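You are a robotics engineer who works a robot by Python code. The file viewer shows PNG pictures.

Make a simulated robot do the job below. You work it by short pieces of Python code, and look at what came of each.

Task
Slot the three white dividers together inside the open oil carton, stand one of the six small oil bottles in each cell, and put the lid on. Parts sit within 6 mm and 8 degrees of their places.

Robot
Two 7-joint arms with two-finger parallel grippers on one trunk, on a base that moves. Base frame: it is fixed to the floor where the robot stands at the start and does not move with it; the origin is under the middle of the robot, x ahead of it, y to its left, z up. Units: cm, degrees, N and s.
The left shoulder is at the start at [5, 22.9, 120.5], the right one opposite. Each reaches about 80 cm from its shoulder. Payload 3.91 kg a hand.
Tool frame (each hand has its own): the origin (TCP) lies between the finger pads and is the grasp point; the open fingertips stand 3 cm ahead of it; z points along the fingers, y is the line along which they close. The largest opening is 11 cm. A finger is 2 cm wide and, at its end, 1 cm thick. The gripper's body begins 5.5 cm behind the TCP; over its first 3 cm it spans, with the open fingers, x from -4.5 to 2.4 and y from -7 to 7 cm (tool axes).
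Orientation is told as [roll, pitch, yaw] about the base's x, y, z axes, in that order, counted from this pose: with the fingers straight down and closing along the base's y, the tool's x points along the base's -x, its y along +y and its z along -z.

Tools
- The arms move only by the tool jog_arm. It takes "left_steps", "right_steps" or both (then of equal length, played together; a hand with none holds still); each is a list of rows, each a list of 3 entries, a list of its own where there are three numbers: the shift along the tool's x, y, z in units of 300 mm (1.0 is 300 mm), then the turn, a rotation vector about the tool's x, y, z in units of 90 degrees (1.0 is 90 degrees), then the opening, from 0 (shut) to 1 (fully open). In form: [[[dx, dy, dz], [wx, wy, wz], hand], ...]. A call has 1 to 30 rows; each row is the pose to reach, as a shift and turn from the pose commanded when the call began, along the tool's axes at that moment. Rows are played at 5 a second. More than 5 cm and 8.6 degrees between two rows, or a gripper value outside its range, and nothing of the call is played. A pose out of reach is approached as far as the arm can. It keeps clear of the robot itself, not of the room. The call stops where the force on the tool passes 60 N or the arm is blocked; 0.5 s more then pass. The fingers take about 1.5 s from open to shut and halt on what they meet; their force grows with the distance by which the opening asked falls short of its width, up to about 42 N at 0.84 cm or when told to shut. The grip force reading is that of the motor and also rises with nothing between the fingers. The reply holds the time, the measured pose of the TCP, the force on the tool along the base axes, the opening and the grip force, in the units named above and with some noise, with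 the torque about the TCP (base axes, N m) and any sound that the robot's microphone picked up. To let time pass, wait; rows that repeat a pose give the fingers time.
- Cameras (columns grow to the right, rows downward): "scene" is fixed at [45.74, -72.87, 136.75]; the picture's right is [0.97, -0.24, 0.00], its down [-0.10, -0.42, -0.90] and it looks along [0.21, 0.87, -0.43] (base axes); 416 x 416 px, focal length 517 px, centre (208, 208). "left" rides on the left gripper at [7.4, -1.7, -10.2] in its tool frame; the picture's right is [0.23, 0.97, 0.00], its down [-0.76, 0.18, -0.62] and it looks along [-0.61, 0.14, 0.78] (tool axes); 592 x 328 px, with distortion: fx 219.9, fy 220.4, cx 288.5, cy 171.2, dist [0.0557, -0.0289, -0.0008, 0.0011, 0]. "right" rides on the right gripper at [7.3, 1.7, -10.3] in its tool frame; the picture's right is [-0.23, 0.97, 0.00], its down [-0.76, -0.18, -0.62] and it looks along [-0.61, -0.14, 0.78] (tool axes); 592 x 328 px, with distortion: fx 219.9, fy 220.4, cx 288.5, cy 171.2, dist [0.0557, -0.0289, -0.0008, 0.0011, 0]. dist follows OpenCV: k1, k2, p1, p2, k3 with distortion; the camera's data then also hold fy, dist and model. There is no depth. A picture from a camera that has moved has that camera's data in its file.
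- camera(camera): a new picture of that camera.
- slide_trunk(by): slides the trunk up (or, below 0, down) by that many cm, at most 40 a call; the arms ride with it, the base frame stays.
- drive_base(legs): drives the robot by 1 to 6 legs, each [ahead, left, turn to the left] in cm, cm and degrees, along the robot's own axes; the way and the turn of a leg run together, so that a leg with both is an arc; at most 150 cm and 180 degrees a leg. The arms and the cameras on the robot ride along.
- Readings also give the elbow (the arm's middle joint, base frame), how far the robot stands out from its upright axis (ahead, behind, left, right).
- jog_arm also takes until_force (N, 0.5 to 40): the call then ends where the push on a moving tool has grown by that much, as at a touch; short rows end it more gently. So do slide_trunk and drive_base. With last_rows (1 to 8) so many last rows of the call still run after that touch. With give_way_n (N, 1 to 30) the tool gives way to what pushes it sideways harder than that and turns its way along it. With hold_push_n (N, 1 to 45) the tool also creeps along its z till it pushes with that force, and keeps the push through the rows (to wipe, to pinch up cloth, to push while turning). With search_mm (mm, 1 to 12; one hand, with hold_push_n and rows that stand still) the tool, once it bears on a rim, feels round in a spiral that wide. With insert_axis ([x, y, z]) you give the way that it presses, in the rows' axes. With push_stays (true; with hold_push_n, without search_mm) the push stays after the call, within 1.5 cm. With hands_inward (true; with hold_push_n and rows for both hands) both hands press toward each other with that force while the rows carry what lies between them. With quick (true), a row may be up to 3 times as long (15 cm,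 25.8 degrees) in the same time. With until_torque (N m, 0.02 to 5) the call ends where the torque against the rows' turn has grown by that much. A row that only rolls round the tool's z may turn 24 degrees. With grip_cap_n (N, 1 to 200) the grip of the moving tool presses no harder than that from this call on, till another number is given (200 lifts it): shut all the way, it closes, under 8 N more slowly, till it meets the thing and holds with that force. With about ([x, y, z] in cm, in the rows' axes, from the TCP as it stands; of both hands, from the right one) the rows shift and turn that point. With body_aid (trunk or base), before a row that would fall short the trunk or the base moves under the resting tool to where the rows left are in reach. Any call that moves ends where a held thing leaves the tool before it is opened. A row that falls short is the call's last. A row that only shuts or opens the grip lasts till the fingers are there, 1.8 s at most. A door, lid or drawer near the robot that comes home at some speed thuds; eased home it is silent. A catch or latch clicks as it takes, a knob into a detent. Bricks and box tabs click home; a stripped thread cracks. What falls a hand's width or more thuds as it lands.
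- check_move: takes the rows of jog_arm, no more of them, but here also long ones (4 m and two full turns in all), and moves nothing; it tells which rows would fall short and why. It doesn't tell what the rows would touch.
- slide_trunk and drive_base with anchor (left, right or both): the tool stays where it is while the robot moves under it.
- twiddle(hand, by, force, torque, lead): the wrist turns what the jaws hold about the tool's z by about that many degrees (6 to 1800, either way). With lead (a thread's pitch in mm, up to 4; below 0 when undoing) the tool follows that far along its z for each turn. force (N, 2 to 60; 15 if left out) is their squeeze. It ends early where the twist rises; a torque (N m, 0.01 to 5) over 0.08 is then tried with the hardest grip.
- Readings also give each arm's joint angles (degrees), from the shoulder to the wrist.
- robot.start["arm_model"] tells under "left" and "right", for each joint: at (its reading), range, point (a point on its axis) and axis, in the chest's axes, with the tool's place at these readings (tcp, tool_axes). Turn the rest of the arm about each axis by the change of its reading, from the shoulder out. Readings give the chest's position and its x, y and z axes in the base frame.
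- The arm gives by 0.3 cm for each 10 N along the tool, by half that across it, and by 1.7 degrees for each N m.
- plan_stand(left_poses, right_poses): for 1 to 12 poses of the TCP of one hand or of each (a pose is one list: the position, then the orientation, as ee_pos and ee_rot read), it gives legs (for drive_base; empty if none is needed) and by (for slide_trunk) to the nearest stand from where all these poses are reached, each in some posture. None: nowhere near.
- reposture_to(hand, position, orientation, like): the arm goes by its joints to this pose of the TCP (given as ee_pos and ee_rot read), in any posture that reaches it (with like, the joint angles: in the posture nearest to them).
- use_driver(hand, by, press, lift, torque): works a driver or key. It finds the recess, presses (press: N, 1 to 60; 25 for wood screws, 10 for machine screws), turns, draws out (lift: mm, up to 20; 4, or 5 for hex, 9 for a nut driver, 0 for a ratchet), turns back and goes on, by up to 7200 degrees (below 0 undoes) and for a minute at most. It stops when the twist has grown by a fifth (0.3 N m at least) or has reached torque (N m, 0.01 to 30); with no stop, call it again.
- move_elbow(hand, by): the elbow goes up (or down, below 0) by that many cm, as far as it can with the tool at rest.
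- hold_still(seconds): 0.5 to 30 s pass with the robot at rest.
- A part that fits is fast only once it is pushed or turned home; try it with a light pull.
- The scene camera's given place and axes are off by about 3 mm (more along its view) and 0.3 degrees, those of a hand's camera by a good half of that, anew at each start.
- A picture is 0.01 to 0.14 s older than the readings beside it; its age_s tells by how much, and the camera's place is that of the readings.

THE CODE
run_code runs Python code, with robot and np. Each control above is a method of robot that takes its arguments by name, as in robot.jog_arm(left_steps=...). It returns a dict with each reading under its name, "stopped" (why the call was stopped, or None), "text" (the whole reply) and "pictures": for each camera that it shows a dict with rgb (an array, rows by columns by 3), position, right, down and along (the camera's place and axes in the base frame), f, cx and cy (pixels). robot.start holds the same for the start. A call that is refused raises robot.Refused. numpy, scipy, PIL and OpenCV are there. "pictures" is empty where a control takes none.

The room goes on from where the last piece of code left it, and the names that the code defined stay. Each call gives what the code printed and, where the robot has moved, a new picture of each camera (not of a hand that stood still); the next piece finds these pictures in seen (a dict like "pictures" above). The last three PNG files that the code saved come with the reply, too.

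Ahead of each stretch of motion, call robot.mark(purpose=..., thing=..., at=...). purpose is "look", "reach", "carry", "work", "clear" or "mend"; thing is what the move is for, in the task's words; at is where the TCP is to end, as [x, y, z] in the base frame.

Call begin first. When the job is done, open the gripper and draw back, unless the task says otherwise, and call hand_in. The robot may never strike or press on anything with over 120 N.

Request:
begin()

```text
The code runs in /workdir/runs/start0.
clock: 0.0
left_ee_pos: [44.51, 11.29, 121.52]
left_ee_rot: [0.0, 0.1, 0.2]
left_ft_force: [-0.7, -1.3, -0.1]
left_moment: [0.02, -0.02, -0.02]
left_opening: 11.05
left_grip_force: 0.0
left_joint angles: [127.6, 28.5, -104.8, 90.6, -57.5, 94.2, -120.9]
left_elbow: [27.78, 36.06, 137.1]
right_ee_pos: [36.37, -20.37, 113.43]
right_ee_rot: [0.0, 0.1, 0.1]
right_ft_force: [-0.1, 1.0, -0.6]
right_moment: [0.0, 0.01, 0.01]
right_opening: 10.99
right_grip_force: 0.0
right_joint angles: [84.1, 49.9, -58.3, 120.8, -78.8, 115.1, -107.7]
right_elbow: [26.17, -45.34, 119.5]
trunk travel left (down, up): [-42.5, 7.8]
robot x, y, heading: [-0.01, 0.12, -0.0]
stands out: [49.1, 29.5, 42.8, 52.4]
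chest position: [-0.03, -0.04, 120.44]
chest axes: [[1.0, 0.0, 0.0], [0.0, 1.0, 0.0], [0.0, 0.0, 1.0]]
at 0 s; pictures: scene, right, left
```

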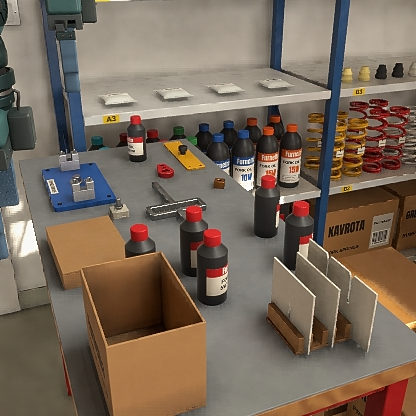

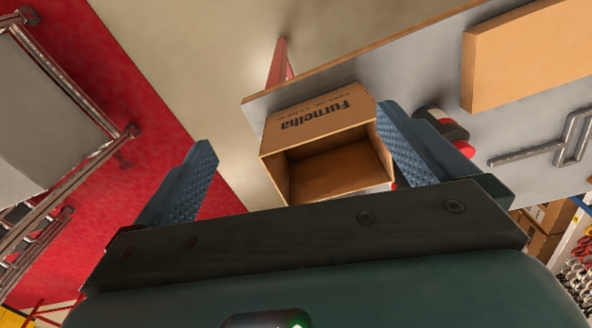

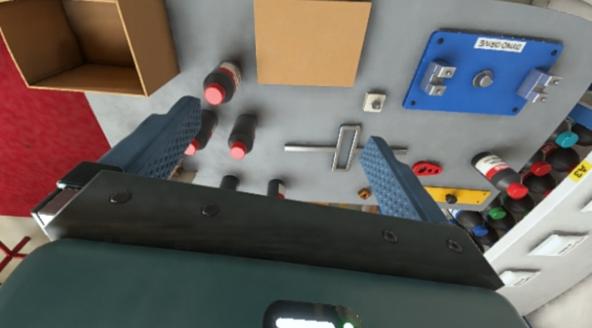

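```python
import numpy as np, cv2
from PIL import Image
S=robot.start
print(S.keys())
for k,p in S['pictures'].items():
    print(k,{a:(b if a!='rgb' else b.shape) for a,b in p.items()})
print(S['arm_model'])
def save(p,name,sc=3,box=None):
    im=p['rgb'] if isinstance(p,dict) else p
    if box: im=im[box[1]:box[3],box[0]:box[2]]
    im=cv2.resize(np.ascontiguousarray(im),None,fx=sc,fy=sc,interpolation=cv2.INTER_CUBIC)
    Image.fromarray(im).save(name)
save(S['pictures']['scene'],'s.png',3)
save(S['pictures']['left'],'l.png',2.5)
save(S['pictures']['right'],'r.png',2.5)
```

```text
dict_keys(['stopped', 'text', 'clock', 'left_ee_pos', 'left_ee_rot', 'left_ft_force', 'left_moment', 'left_opening', 'left_grip_force', 'left_joint angles', 'left_elbow', 'right_ee_pos', 'right_ee_rot', 'right_ft_force', 'right_moment', 'right_opening', 'right_grip_force', 'right_joint angles', 'right_elbow', 'trunk travel left (down, up)', 'robot x, y, heading', 'stands out', 'chest position', 'chest axes', 'pictures', 'arm_model'])
scene {'position': array([ 45.74, -72.87, 136.75]), 'right': array([ 0.9712, -0.2384,  0.    ]), 'down': array([-0.1037, -0.4224, -0.9005]), 'along': array([ 0.2147,  0.8745, -0.4349]), 'f': 517.0, 'cx': 208.0, 'cy': 208.0, 'age_s': 0.097, 'rgb': (416, 416, 3)}
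right {'position': array([ 29.14, -18.66, 123.7 ]), 'right': array([2.277e-01, 9.737e-01, 3.000e-04]), 'down': array([ 0.7617, -0.1783,  0.6229]), 'along': array([ 0.6066, -0.1416, -0.7822]), 'f': 219.9, 'cx': 288.5, 'cy': 171.2, 'fy': 220.4, 'dist': array([ 0.0557, -0.0289, -0.0008,  0.0011,  0.    ]), 'model': 'radial', 'age_s': 0.094, 'rgb': (328, 592, 3)}
left {'position': array([ 37.05,   9.35, 131.81]), 'right': array([-2.295e-01,  9.733e-01, -5.000e-04]), 'down': array([0.7607, 0.1798, 0.6236]), 'along': array([ 0.6071,  0.1428, -0.7816]), 'f': 219.9, 'cx': 288.5, 'cy': 171.2, 'fy': 220.4, 'dist': array([ 0.0557, -0.0289, -0.0008,  0.0011,  0.    ]), 'model': 'radial', 'age_s': 0.113, 'rgb': (328, 592, 3)}
{'left': {'at': [127.55, 28.48, -104.76, 90.56, -57.48, 94.18, -120.93], 'range': [[-66.0, 170.0], [-23.0, 147.0], [-147.0, 147.0], [2.0, 144.0], [-164.0, 164.0], [-115.0, 115.0], [-172.0, 172.0]], 'point': [[5.0, 16.46, 0.0], [5.0, 22.9, 0.0], [11.48, 27.33, 4.98], [27.64, 35.98, 16.77], [33.98, 28.71, 18.55], [44.47, 11.28, 20.05], [44.47, 11.28, 14.55]], 'axis': [[0.0, -1.0, 0.0], [-0.6095, 0.0, 0.7928], [-0.6969, -0.4768, -0.5357], [0.4931, 0.2239, -0.8407], [-0.514, 0.8546, -0.0738], [0.857, 0.5154, 0.0004], [-0.0008, 0.0005, 1.0]], 'slides': [False, False, False, False, False, False, False], 'tcp': [44.48, 11.27, 1.05], 'tool_axes': [[-1.0, -0.0016, -0.0008], [-0.0016, 1.0, -0.0005], [0.0008, -0.0005, -1.0]]}, 'right': {'at': [84.11, 49.87, -58.34, 120.77, -78.79, 115.12, -107.66], 'range': [[-66.0, 170.0], [-23.0, 147.0], [-147.0, 147.0], [2.0, 144.0], [-164.0, 164.0], [-115.0, 115.0], [-172.0, 172.0]], 'point': [[5.0, -16.46, 0.0], [5.0, -22.9, 0.0], [10.96, -30.01, -0.62], [26.28, -45.51, -1.14], [30.73, -37.98, 3.29], [36.33, -20.38, 11.96], [36.33, -20.38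, 6.46]], 'axis': [[0.0, -1.0, 0.0], [-0.1027, 0.0, -0.9947], [0.6411, -0.7646, -0.0662], [-0.3118, -0.3383, 0.8879], [0.2745, 0.8625, 0.4251], [-0.9529, 0.3034, -0.0001], [0.0003, 0.0005, -1.0]], 'slides': [False, False, False, False, False, False, False], 'tcp': [36.34, -20.37, -7.04], 'tool_axes': [[-1.0, 0.0001, -0.0003], [0.0001, 1.0, 0.0005], [0.0003, 0.0005, -1.0]]}}
at 0 s; pictures: s.png, l.png, r.png
```

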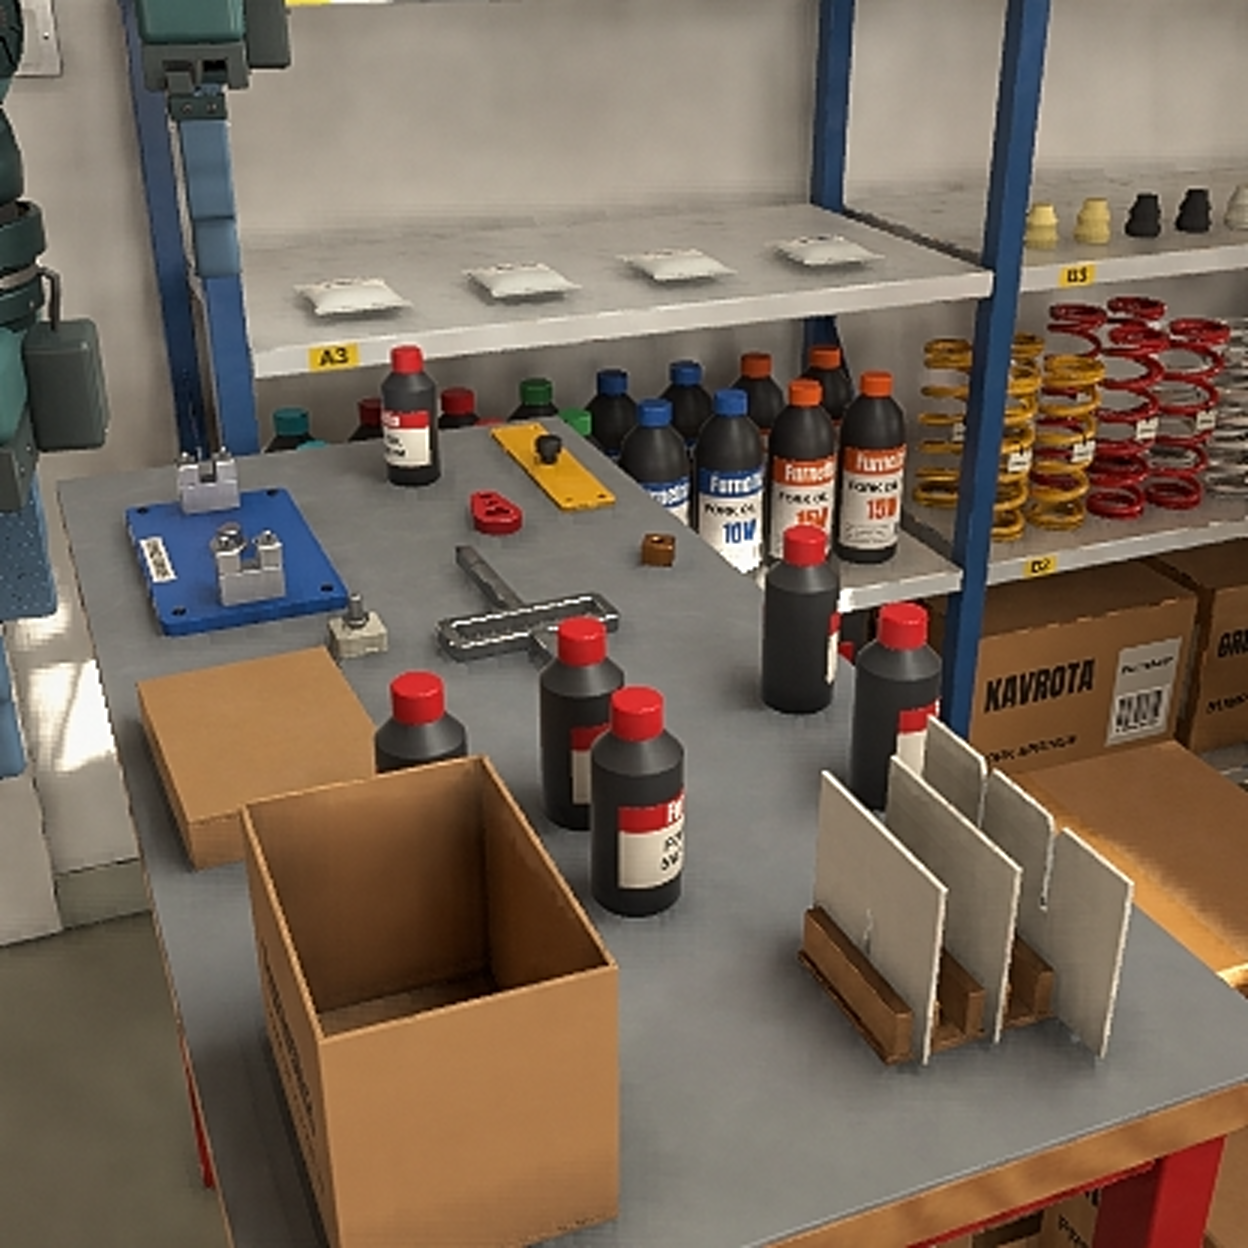

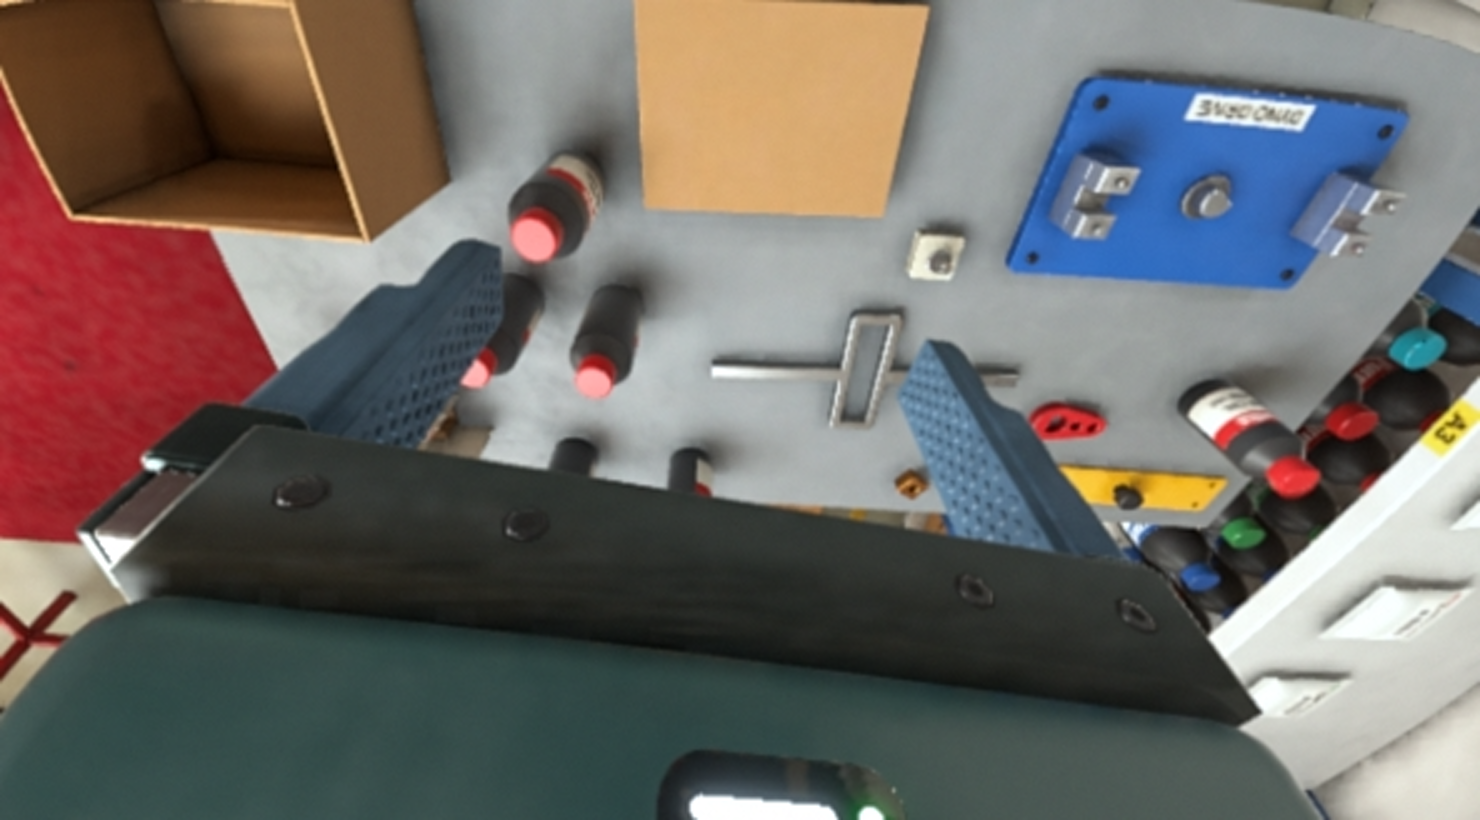

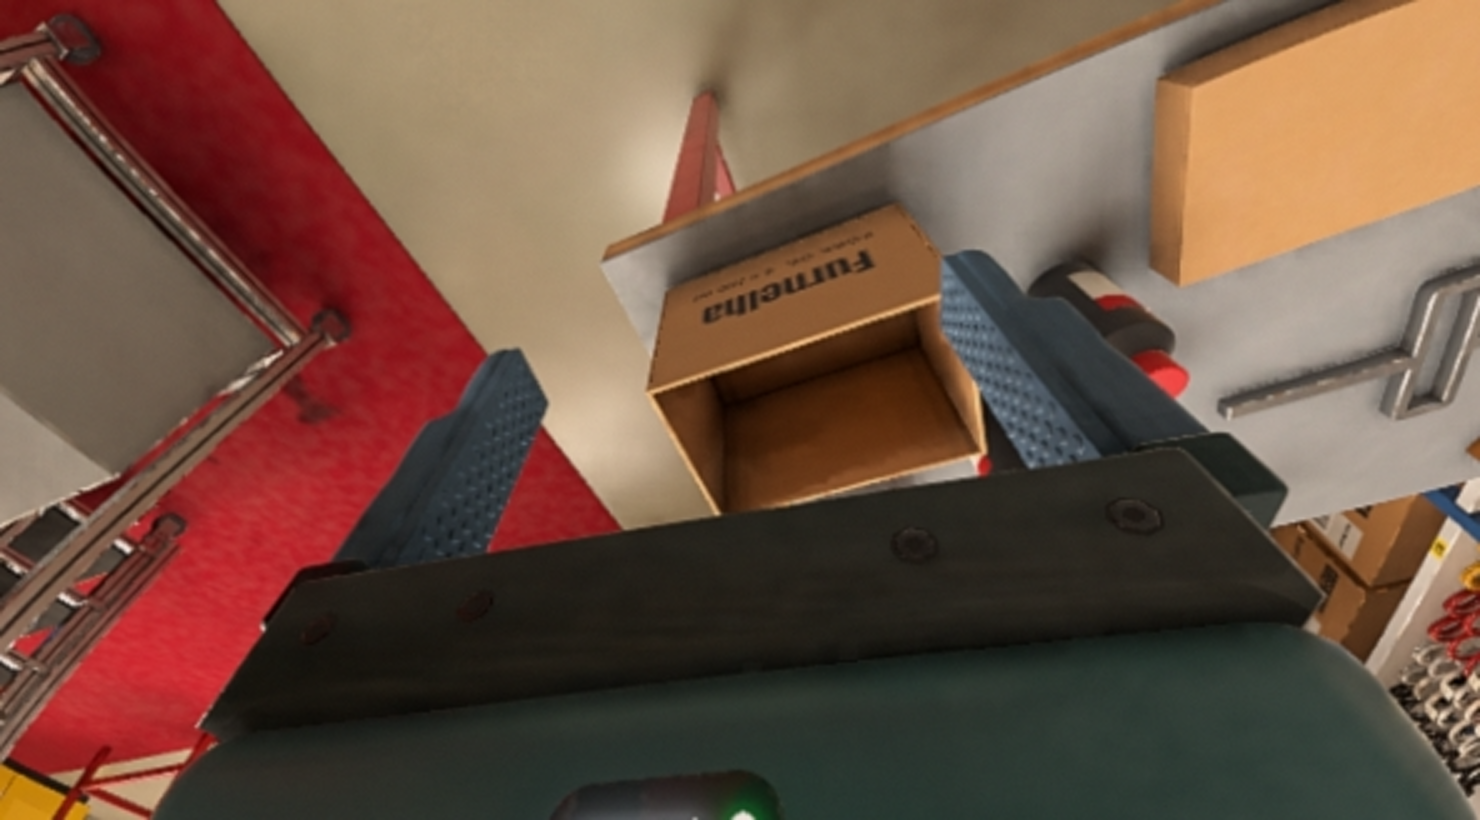

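```python
from scipy.spatial.transform import Rotation as Rot
from scipy.optimize import least_squares
import time
def cam(name,n=1):
    ps=[robot.camera(camera=name)['pictures'][name] for _ in range(n)]
    p=dict(ps[-1]); p['rgb']=np.mean([q['rgb'].astype(float) for q in ps],0).round().astype(np.uint8)
    for k in ['position','right','down','along']: p[k]=np.mean([q[k] for q in ps],0)
    return p
def Kof(p):
    return np.array([[p['f'],0,p['cx']],[0,p.get('fy',p['f']),p['cy']],[0,0,1.]]), np.array(p.get('dist',np.zeros(5)),float)
def Rof(p):
    M=np.array([p['right'],p['down'],p['along']],float)
    u,s,vt=np.linalg.svd(M); return u@vt
def ray(p,uv):
    K,d=Kof(p)
    x=cv2.undistortPointsIter(np.array(uv,float).reshape(-1,1,2),K,d,None,None,(3,100,1e-9)).reshape(-1,2)[0]
    v=Rof(p).T@np.array([x[0],x[1],1]); return v/np.linalg.norm(v)
def proj(p,X):
    K,d=Kof(p); X=np.array(X,float).reshape(-1,3)
    Y=(X-p['position'])@Rof(p).T
    return cv2.projectPoints(Y,np.zeros(3),np.zeros(3),K,d)[0].reshape(-1,2)
def onz(p,uv,z):
    v=ray(p,uv); return p['position']+v*(z-p['position'][2])/v[2]
def tri(obs):
    A=np.zeros((3,3));b=np.zeros(3)
    for p,uv in obs:
        v=ray(p,uv);M=np.eye(3)-np.outer(v,v);A+=M;b+=M@p['position']
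    X=np.linalg.solve(A,b)
    return X,[np.round(proj(p,X)[0]-uv,1) for p,uv in obs]
def zoom(p,name,box,sc=8,grid=10,pts=None,lines=None,gamma=1.0):
    im=p['rgb'][box[1]:box[3],box[0]:box[2]]
    if gamma!=1: im=(255*(im/255.)**gamma).astype(np.uint8)
    im=cv2.resize(np.ascontiguousarray(im),None,fx=sc,fy=sc,interpolation=cv2.INTER_CUBIC)
    T=lambda uv:(int(round((uv[0]-box[0]+.5)*sc-.5)),int(round((uv[1]-box[1]+.5)*sc-.5)))
    if grid:
        for u in range((box[0]//grid+1)*grid,box[2],grid):
            x=T((u,0))[0]; cv2.line(im,(x,0),(x,8),(0,255,255),1); cv2.putText(im,str(u),(x-12,20),0,.4,(0,255,255),1)
            for v in range((box[1]//grid+1)*grid,box[3],grid):
                cv2.circle(im,T((u,v)),1,(0,255,255),-1)
        for v in range((box[1]//grid+1)*grid,box[3],grid):
            y=T((0,v))[1]; cv2.line(im,(0,y),(8,y),(0,255,255),1); cv2.putText(im,str(v),(10,y+4),0,.4,(0,255,255),1)
    if pts is not None:
        for q in proj(p,pts): cv2.circle(im,T(q),3,(0,255,0),1)
    if lines is not None:
        for a,b in lines:
            q=proj(p,np.linspace(a,b,12))
            for i in range(11): cv2.line(im,T(q[i]),T(q[i+1]),(0,255,0),1)
    Image.fromarray(im).save(name)
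np.set_printoptions(precision=2,suppress=True,linewidth=160)
sc0=cam('scene',8); l0=cam('left',6); r0=cam('right',6)
zoom(sc0,'a.png',(250,225,400,370),8)
zoom(sc0,'b.png',(35,200,240,416),6)
zoom(l0,'c.png',(0,0,400,200),4,20)
```

```text
at 0 s; pictures: a.png, b.png, c.png
```

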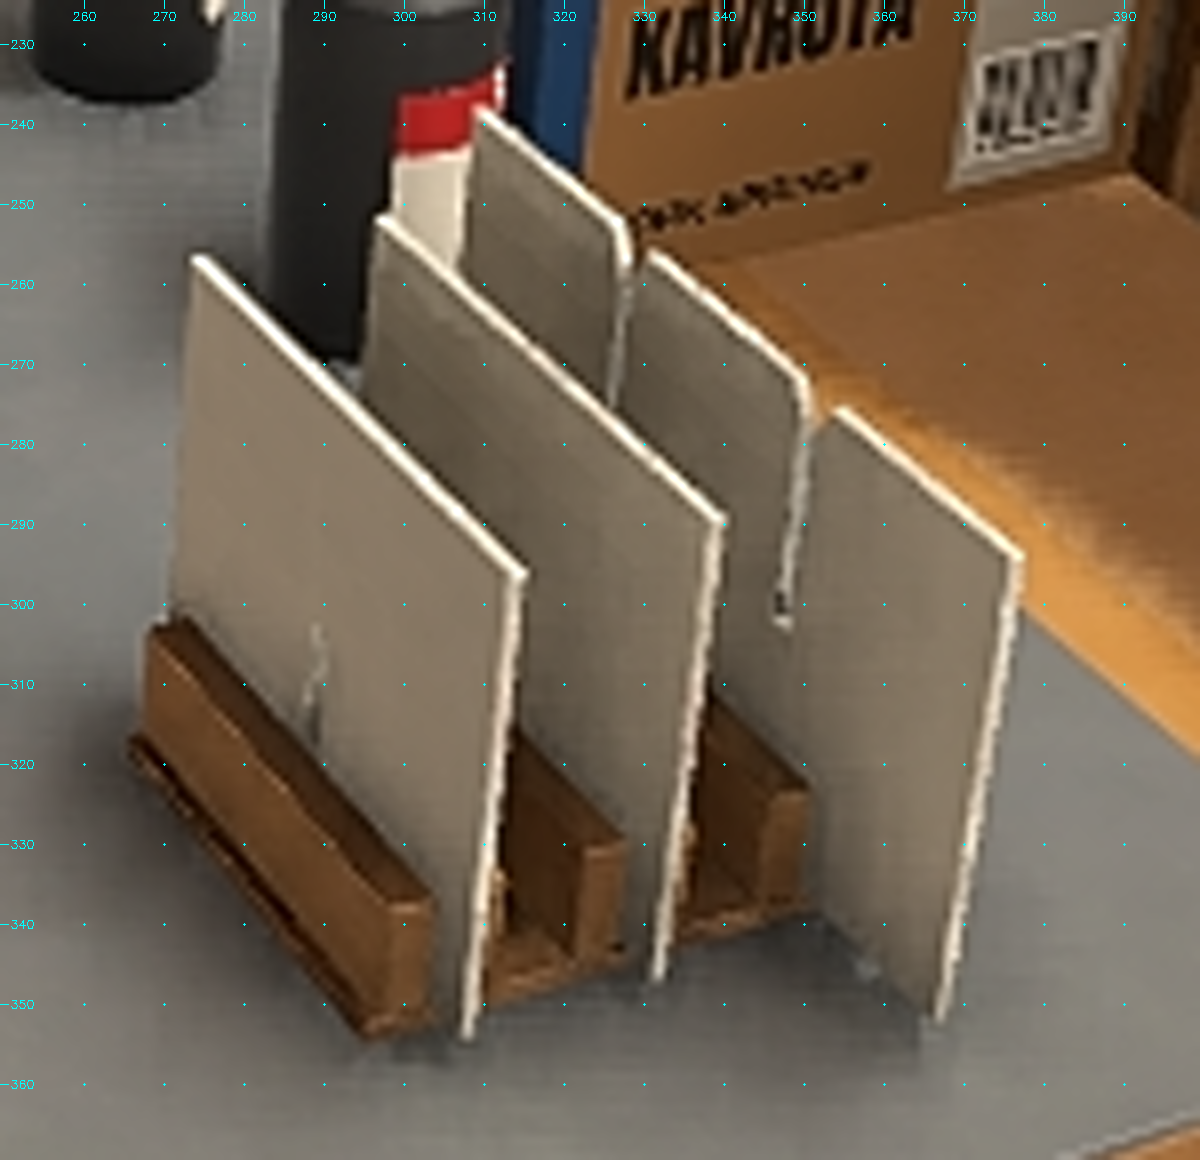

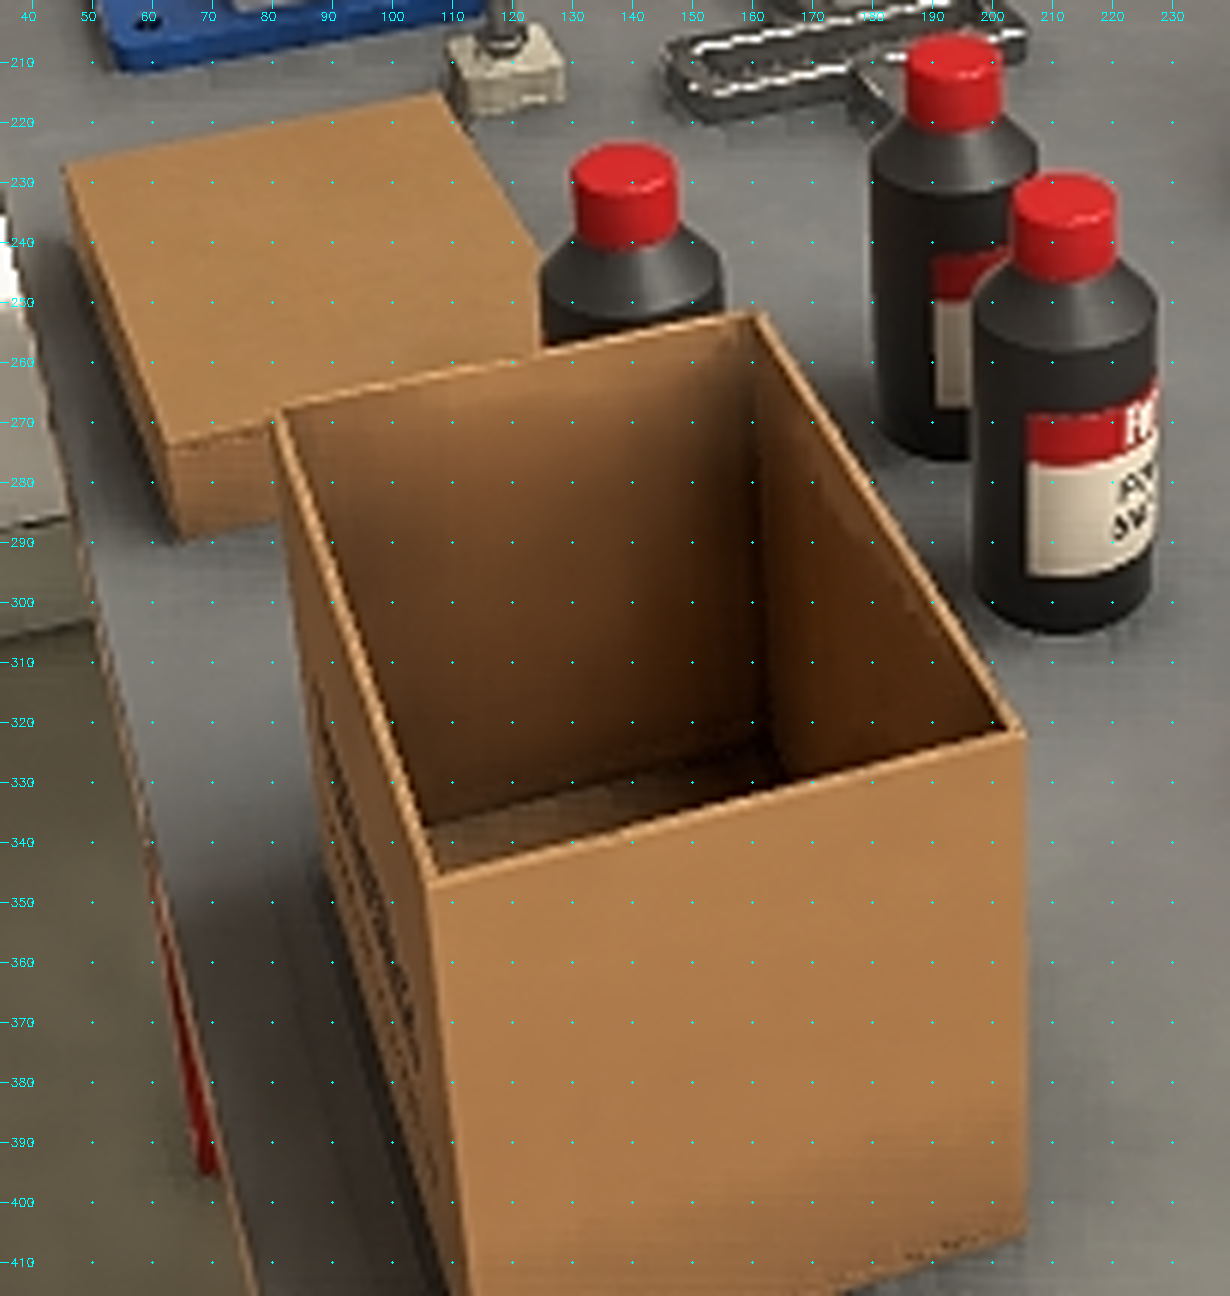

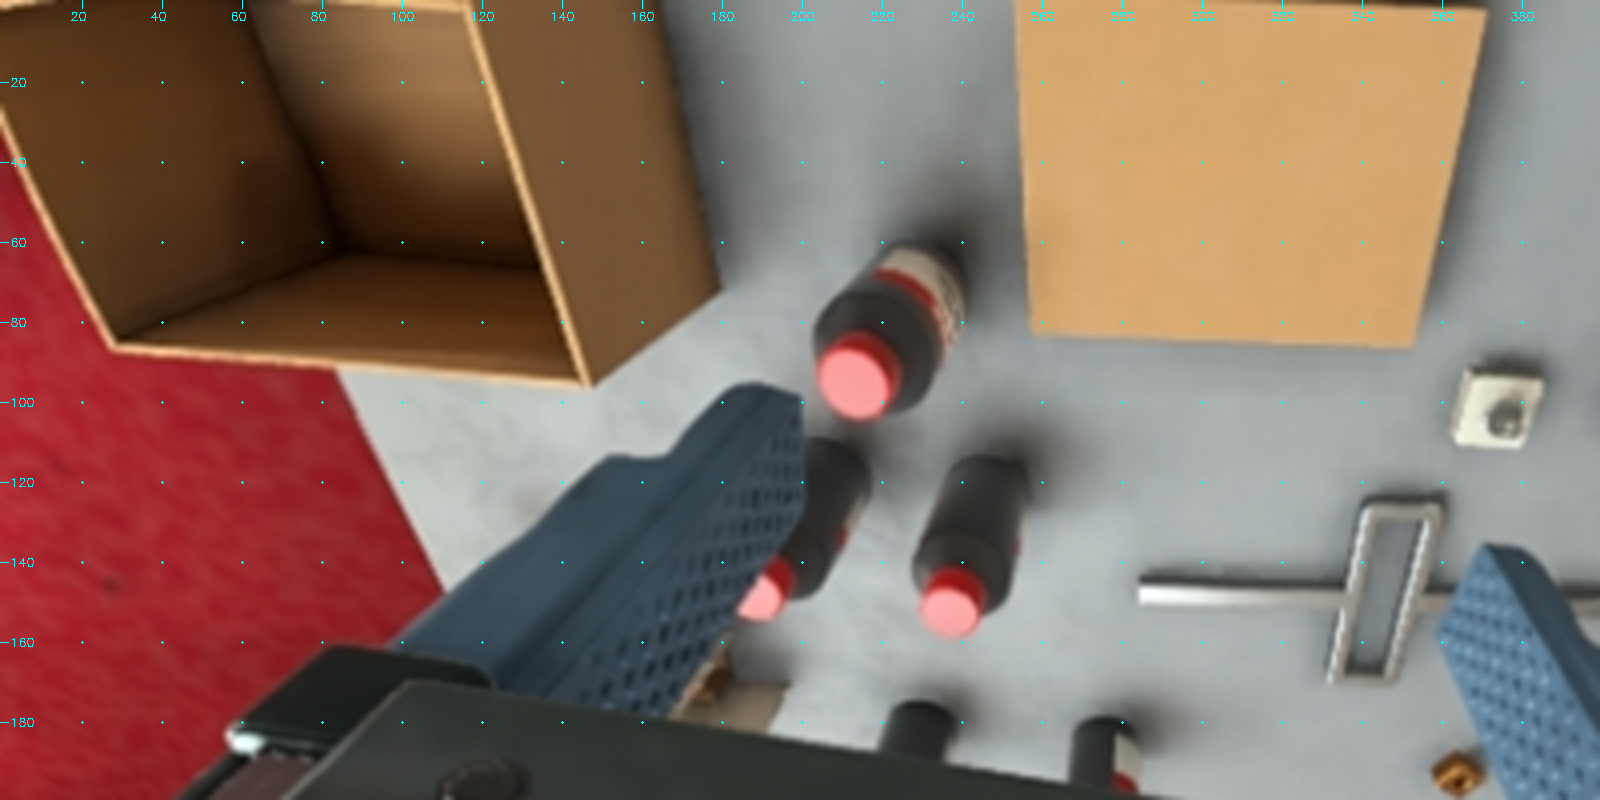

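```python
zoom(r0,'a.png',(230,60,420,215),7,10)
zoom(r0,'b.png',(400,0,592,170),6,10)
zoom(sc0,'c.png',(110,100,330,280),6,10)
```

```text
at 0 s; pictures: a.png, b.png, c.png
```

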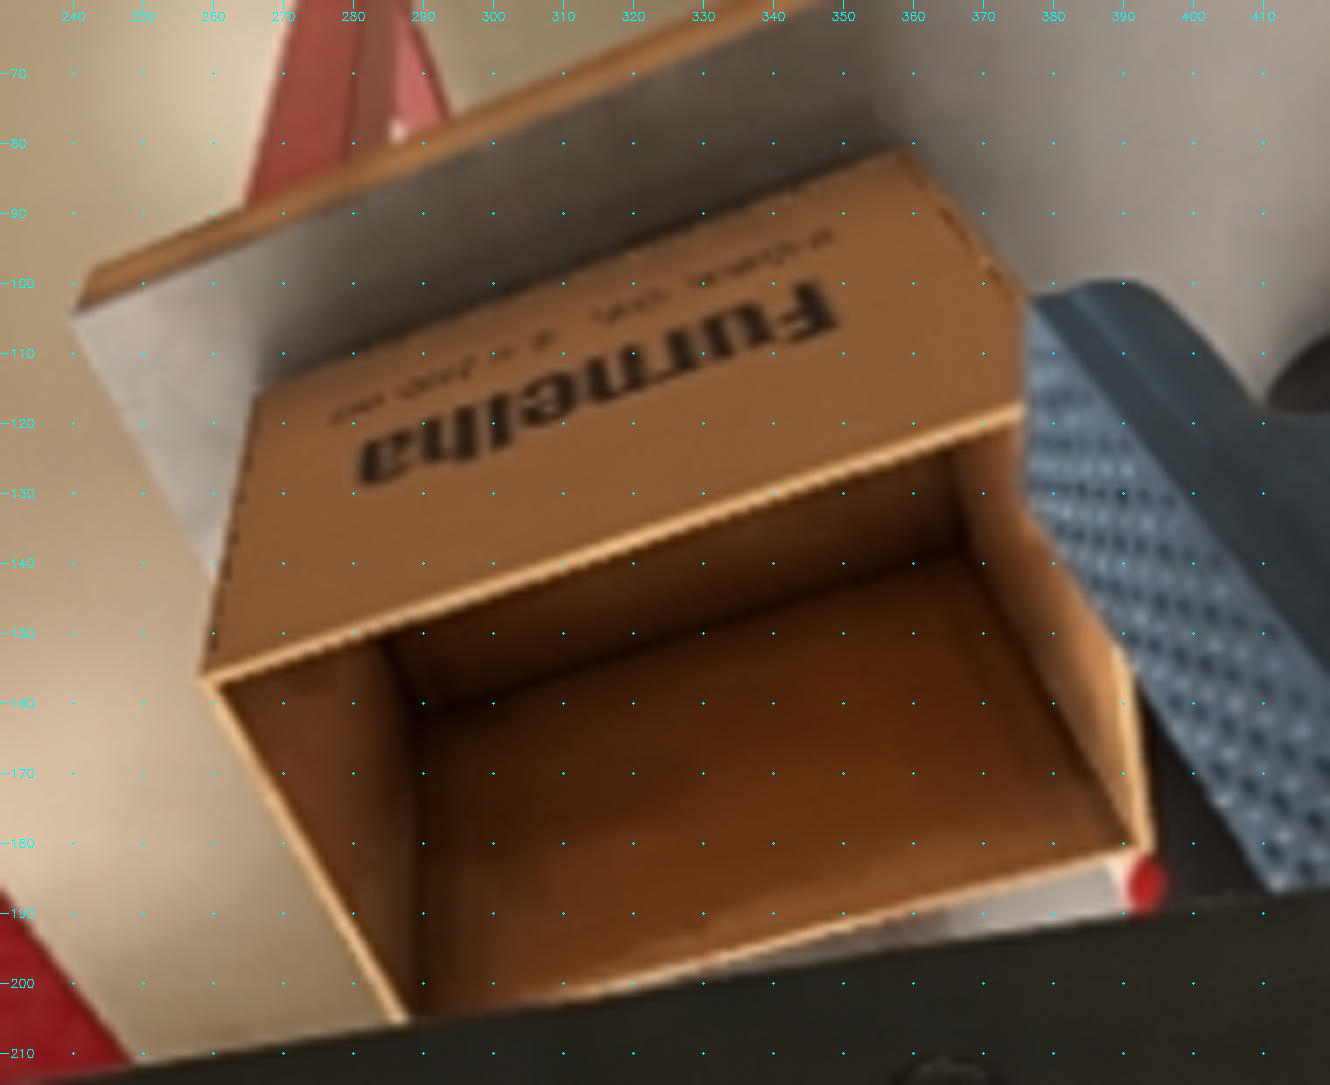

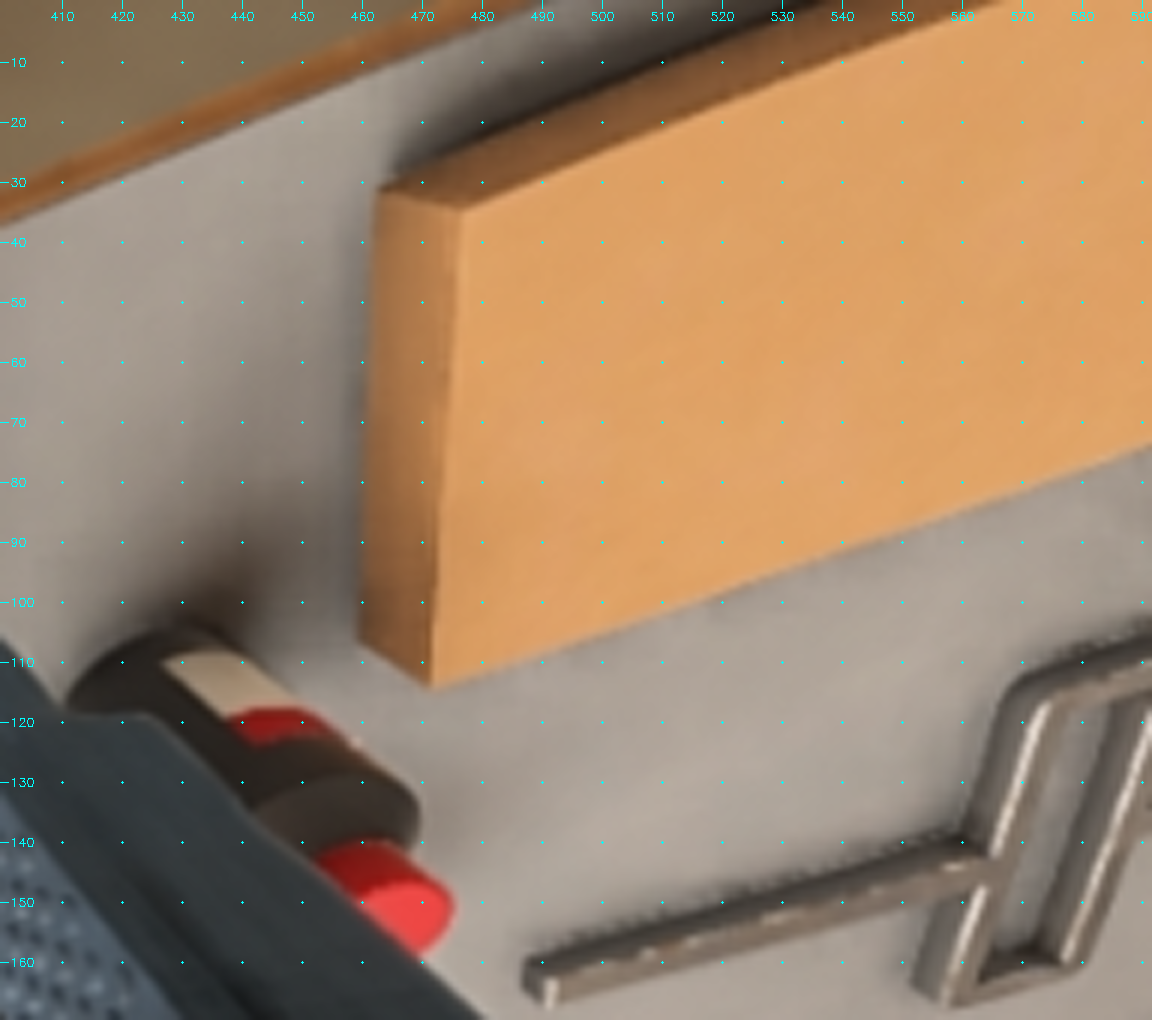

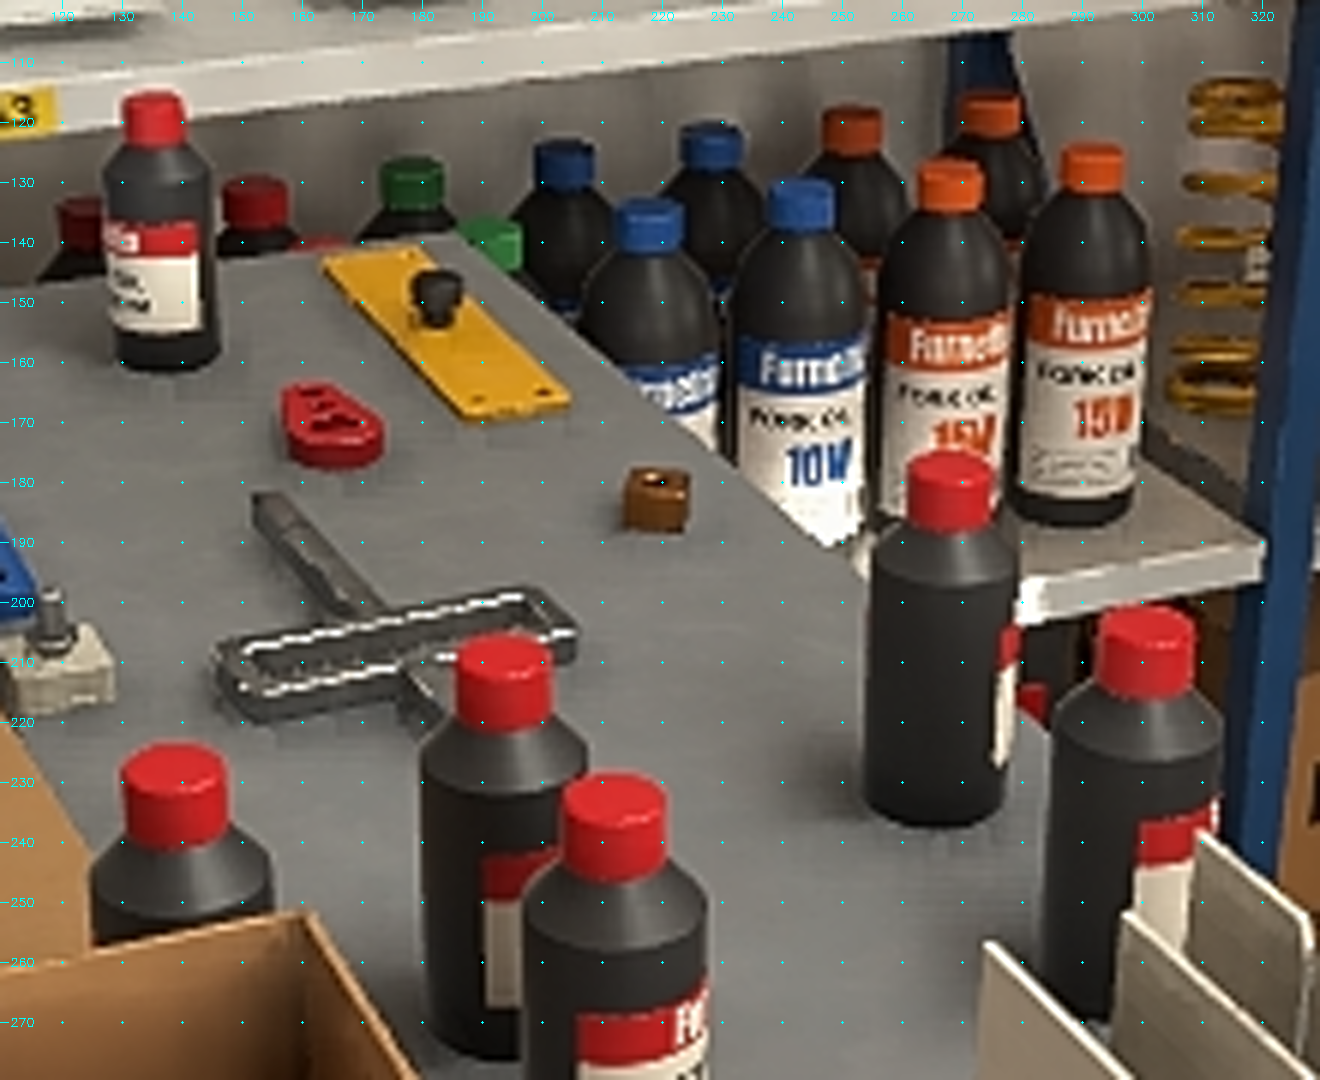

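```python
O={'cA':[(sc0,(106,346.5)),(r0,(258,156.5))],
'cB':[(sc0,(205.5,321.8)),(l0,(27,87))],
'cC':[(sc0,(161.5,251.5)),(l0,(147.5,96.5)),(r0,(394,181.5))],
'cD':[(sc0,(80,268)),(l0,(117,0.5))],
'lA':[(sc0,(62.5,274)),(r0,(476.3,34.5))],
'lAb':[(sc0,(64.5,290)),(r0,(462.5,31))],
'lB':[(l0,(257,82.5)),(r0,(471.5,114.5))],
'lC':[(sc0,(108,215)),(l0,(353,86.5))],
'lD':[(sc0,(45,227)),(l0,(371,2))],
'b1':[(sc0,(138.7,227.5)),(l0,(213.3,95)),(r0,(467,153))],
'b2':[(sc0,(193.5,208.7)),(l0,(237,152))],
'b3':[(sc0,(212,232.2)),(l0,(188.5,149))],
'b6':[(sc0,(135.3,117)),(l0,(518.5,192))],
}
P={}
for k,o in O.items():
    P[k],e=tri(o); print(k,P[k],e)
for z in (84,85,86):
  print(z,onz(sc0,(205.5,406),z),onz(r0,(266,116),z),onz(r0,(358.5,81),z),onz(l0,(179.5,72),z))
zoom(l0,'c.png',(400,100,592,260),6,10)
```

```text
cA [ 45.43 -26.84  98.21] [array([-0.4,  0.4]), array([0.2, 0.3])]
cB [ 56.77 -25.72  98.48] [array([-2. ,  1.3]), array([0.3, 1.9])]
cC [54.26 -8.41 98.46] [array([-2.5,  0.5]), array([1.1, 2.5]), array([-1.3,  0.2])]
cD [ 42.83 -10.19  98.48] [array([-1.7,  0.5]), array([0.5, 2.4])]
lA [39.41  4.81 88.6 ] [array([-0.2,  0.2]), array([0.2, 0.3])]
lAb [39.39  4.89 85.32] [array([-0.,  0.]), array([0., 0.])]
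lB [50.96  6.56 89.49] [array([-0.2,  0.4]), array([ 0.2, -0.5])]
lC [48.05 24.38 89.09] [array([-1.9,  0.8]), array([-0.5,  2.4])]
lD [35.8  21.75 89.34] [array([-1.5,  0.2]), array([-0.7,  2.4])]
b1 [51.92  1.08 97.78] [array([-3.2,  0.5]), array([1.4, 2.5]), array([-2.6,  1.4])]
b2 [61.95  5.28 97.72] [array([-2.3,  2. ]), array([-0.2,  2.8])]
b3 [63.18 -3.38 97.66] [array([-1.7,  1.4]), array([-0.1,  1.9])]
b6 [58.66 63.94 97.82] [array([-1.8,  1.7]), array([-0.2,  3.1])]
84 [ 57.26 -24.58  84.  ] [ 45.8  -26.98  84.  ] [43.38 -9.6  84.  ] [54.37 -9.23 84.  ]
85 [ 57.04 -25.49  85.  ] [ 45.38 -26.77  85.  ] [43.02 -9.83 85.  ] [54.01 -8.85 85.  ]
86 [ 56.82 -26.41  86.  ] [ 44.96 -26.56  86.  ] [ 42.66 -10.06  86.  ] [53.65 -8.46 86.  ]
at 0 s; pictures: c.png
```

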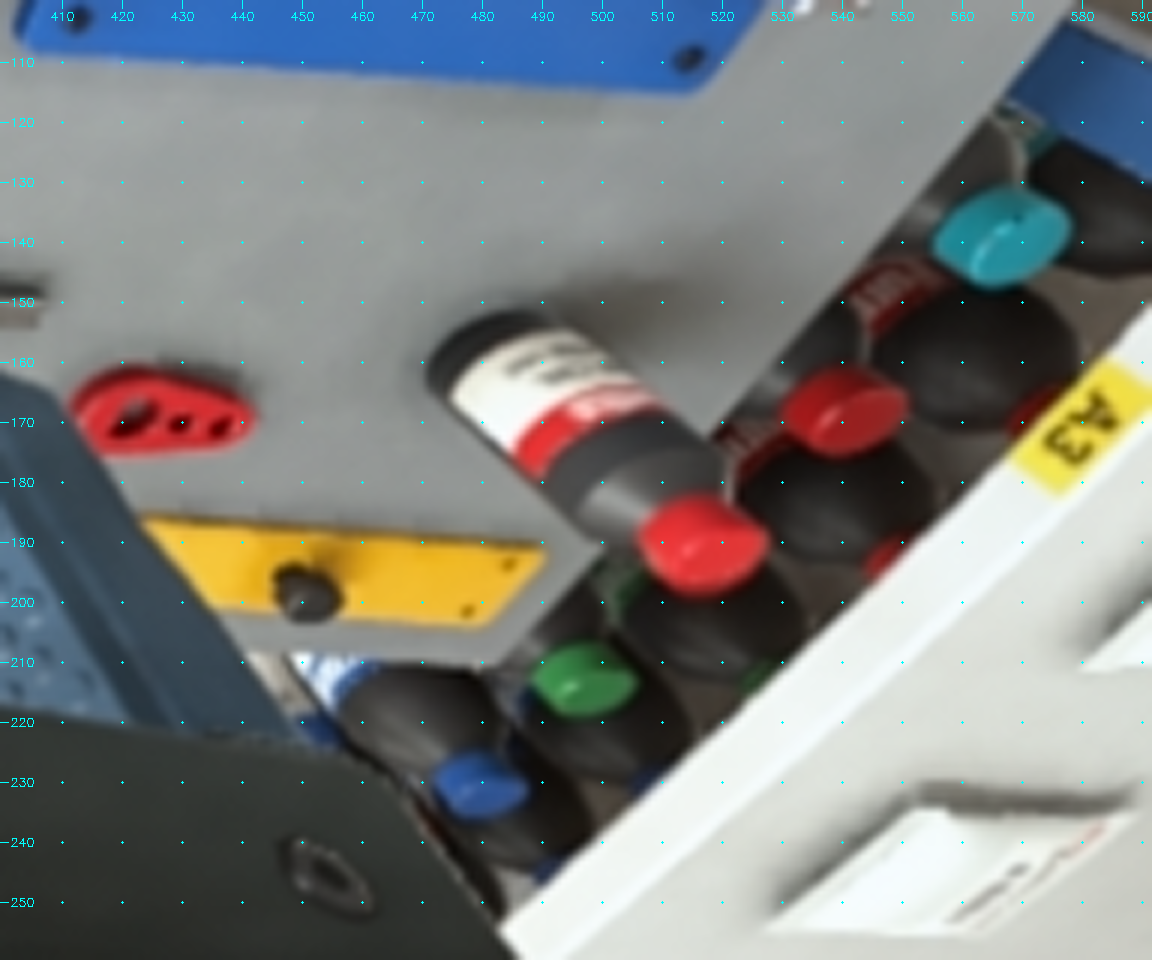

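```python
def adj(p,d):
    q=dict(p); R=Rof(p); R2=Rot.from_rotvec(np.radians(d[3:6])).as_matrix()@R
    q['right'],q['down'],q['along']=R2; q['position']=p['position']+R.T@np.array(d[:3]); return q
def box(cx,cy,a,w,l,z):
    u=np.array([np.cos(np.radians(a)),np.sin(np.radians(a)),0]);v=np.array([-u[1],u[0],0]);c=np.array([cx,cy,z])
    return dict(A=c-u*w/2-v*l/2,B=c+u*w/2-v*l/2,C=c+u*w/2+v*l/2,D=c-u*w/2+v*l/2)
obs=[('s','cA',106,346.5),('r','cA',258,156.5),('s','cB',205.5,321.8),('l','cB',27,87),('s','cC',161.5,251.5),('l','cC',147.5,96.5),('r','cC',394,181.5),('s','cD',80,268),('l','cD',117.5,-0.3),
('s','cBb',205.5,406),('r','cAb',266,116),('r','cDb',358.5,81),('l','cCb',179.5,72),
('s','lA',62.5,274),('r','lA',476.3,34.5),('s','lAb',64.5,290),('r','lAb',462.5,31),('l','lB',257,82.5),('r','lB',471.5,114.5),('r','lBb',459.5,106),('s','lC',108,215),('l','lC',353,86.5),('s','lD',45,227),('l','lD',371,2),
('s','b1',138.7,227.5),('l','b1',213.3,95),('r','b1',467,153),('s','b2',193.5,208.7),('l','b2',237,152),('s','b3',212,232.2),('l','b3',188.5,149),('s','b6',135.3,116.7),('l','b6',519.5,192),('s','b4',268,177.2),('s','b5',300.8,203.7)]
def model(x):
    zt=x[18];M={}
    for k,v in box(*x[19:24],zt+x[24]).items(): M['c'+k]=v; M['c'+k+'b']=v-[0,0,x[24]]
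    for k,v in box(*x[25:30],zt+x[30]).items(): M['l'+k]=v; M['l'+k+'b']=v-[0,0,x[30]]
    for i in range(6): M['b%d'%(i+1)]=np.array([x[32+2*i],x[33+2*i],zt+x[31]])
    return M
def res(x):
    C={'s':adj(sc0,x[0:6]),'l':adj(l0,x[6:12]),'r':adj(r0,x[12:18])};M=model(x)
    r=[(proj(C[c],M[k])[0]-(u,v))/0.5 for c,k,u,v in obs]
    sg=np.r_[.3,.3,.5,.3,.3,.3,[.17]*3,[.2]*3,[.17]*3,[.2]*3]
    return np.r_[np.ravel(r),x[:18]/sg]
x0=np.r_[np.zeros(18),85.3,50,-18,8,11.5,17,13,43.5,14,10,12,17.6,3.5,12.4,52,1,62,5,63,-3,78,15,79,0,58.6,64]
s=least_squares(res,x0);x=s.x;X0=x.copy()
sd=np.sqrt(np.diag(np.linalg.inv(s.jac.T@s.jac)))
print(s.cost);print(x[:18].reshape(3,6));print('zt',x[18],sd[18]);print('carton',x[19:25],sd[19:25]);print('lid',x[25:31],sd[25:31]);print(x[31],x[32:].reshape(6,2))
print(res(x)[:-18].reshape(-1,2).T*0.5)
scA=adj(sc0,x[:6]);zt=x[18]
for nm,(tf,tn,bn) in dict(s1=((274.3,256.8),(314.3,296.3),(307.7,354.3)),s2=((297.3,251.7),(339.3,289.3),(331.5,347)),L=((309.5,238),(376.5,293.7),(366.7,352.3))).items():
    for zb in (0.4,0.8):
        b=onz(scA,bn,zt+zb); v=ray(scA,tn); t=np.dot(b[:2]-scA['position'][:2],v[:2])/np.dot(v[:2],v[:2]); T=scA['position']+t*v
        F=onz(scA,tf,T[2]); print(nm,zb,b,T,F,'len',np.linalg.norm(F-T).round(2),'h',(T[2]-b[2]).round(2),'ang',np.degrees(np.arctan2(T[0]-F[0],F[1]-T[1])).round(1))
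for uv in [(295,354.7),(265,320),(351,338.5)]: print(onz(scA,uv,zt))
zoom(sc0,'a.png',(0,0,120,280),4,20)
```

```text
23.94323521350422
[[-0.27  0.24  0.74  0.07  0.16  0.3 ]
 [ 0.1   0.21  0.01  0.13 -0.24 -0.15]
 [-0.21 -0.03 -0.   -0.08  0.16  0.12]]
zt 85.08681962851846 0.2699859787159279
carton [ 49.74 -17.76   8.19  11.59  17.21  13.13] [0.15 0.15 0.17 0.08 0.1  0.1 ]
lid [43.58 14.71 11.08 12.52 18.28  3.35] [0.16 0.21 0.19 0.09 0.13 0.08]
12.387027526213627 [[51.9   1.18]
 [61.86  5.57]
 [63.05 -3.11]
 [79.13 16.26]
 [80.66  3.45]
 [58.51 64.99]]
[[-0.08  0.08  0.03  0.42  0.18 -0.52  0.14  0.01 -0.73 -0.11 -0.16  0.67  0.12  0.15  0.27  0.5  -0.8   0.26  0.17  0.05 -0.11 -0.31  0.31  0.41 -0.8   0.64
  -0.58 -0.29  0.08  0.24  0.06 -0.13 -0.05  0.    0.  ]
 [ 0.56  0.06  0.41 -0.44 -0.1   0.04 -0.18 -0.72  0.28 -0.6   0.32 -0.37  0.28 -0.22 -0.45  0.38 -0.38  0.21 -0.11  0.41  0.36 -0.41  0.09  0.23 -0.35 -0.09
   0.74  0.5   0.45 -0.14 -0.36 -0.1   0.07 -0.   -0.  ]]
s1 0.4 [ 72.91 -20.11  85.49] [ 72.91 -20.11  95.48] [71.21 -9.29 95.48] len 10.95 h 9.99 ang 8.9
s1 0.8 [ 72.69 -20.52  85.89] [ 72.7  -20.52  95.8 ] [71.01 -9.79 95.8 ] len 10.86 h 9.91 ang 8.9
s2 0.4 [ 76.88 -19.47  85.49] [ 76.87 -19.46  95.54] [75.14 -8.77 95.54] len 10.83 h 10.05 ang 9.2
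s2 0.8 [ 76.64 -19.89  85.89] [ 76.62 -19.88  95.86] [74.91 -9.27 95.86] len 10.75 h 9.97 ang 9.2
L 0.4 [ 81.29 -21.66  85.49] [ 81.24 -21.62  95.59] [78.68 -5.26 95.59] len 16.56 h 10.11 ang 8.9
L 0.8 [ 81.01 -22.06  85.89] [ 80.96 -22.02  95.91] [78.42 -5.79 95.91] len 16.43 h 10.03 ang 8.9
[ 71.32 -19.35  85.09]
[ 69.74 -10.89  85.09]
[ 80.8  -18.    85.09]
at 0 s; pictures: a.png
```

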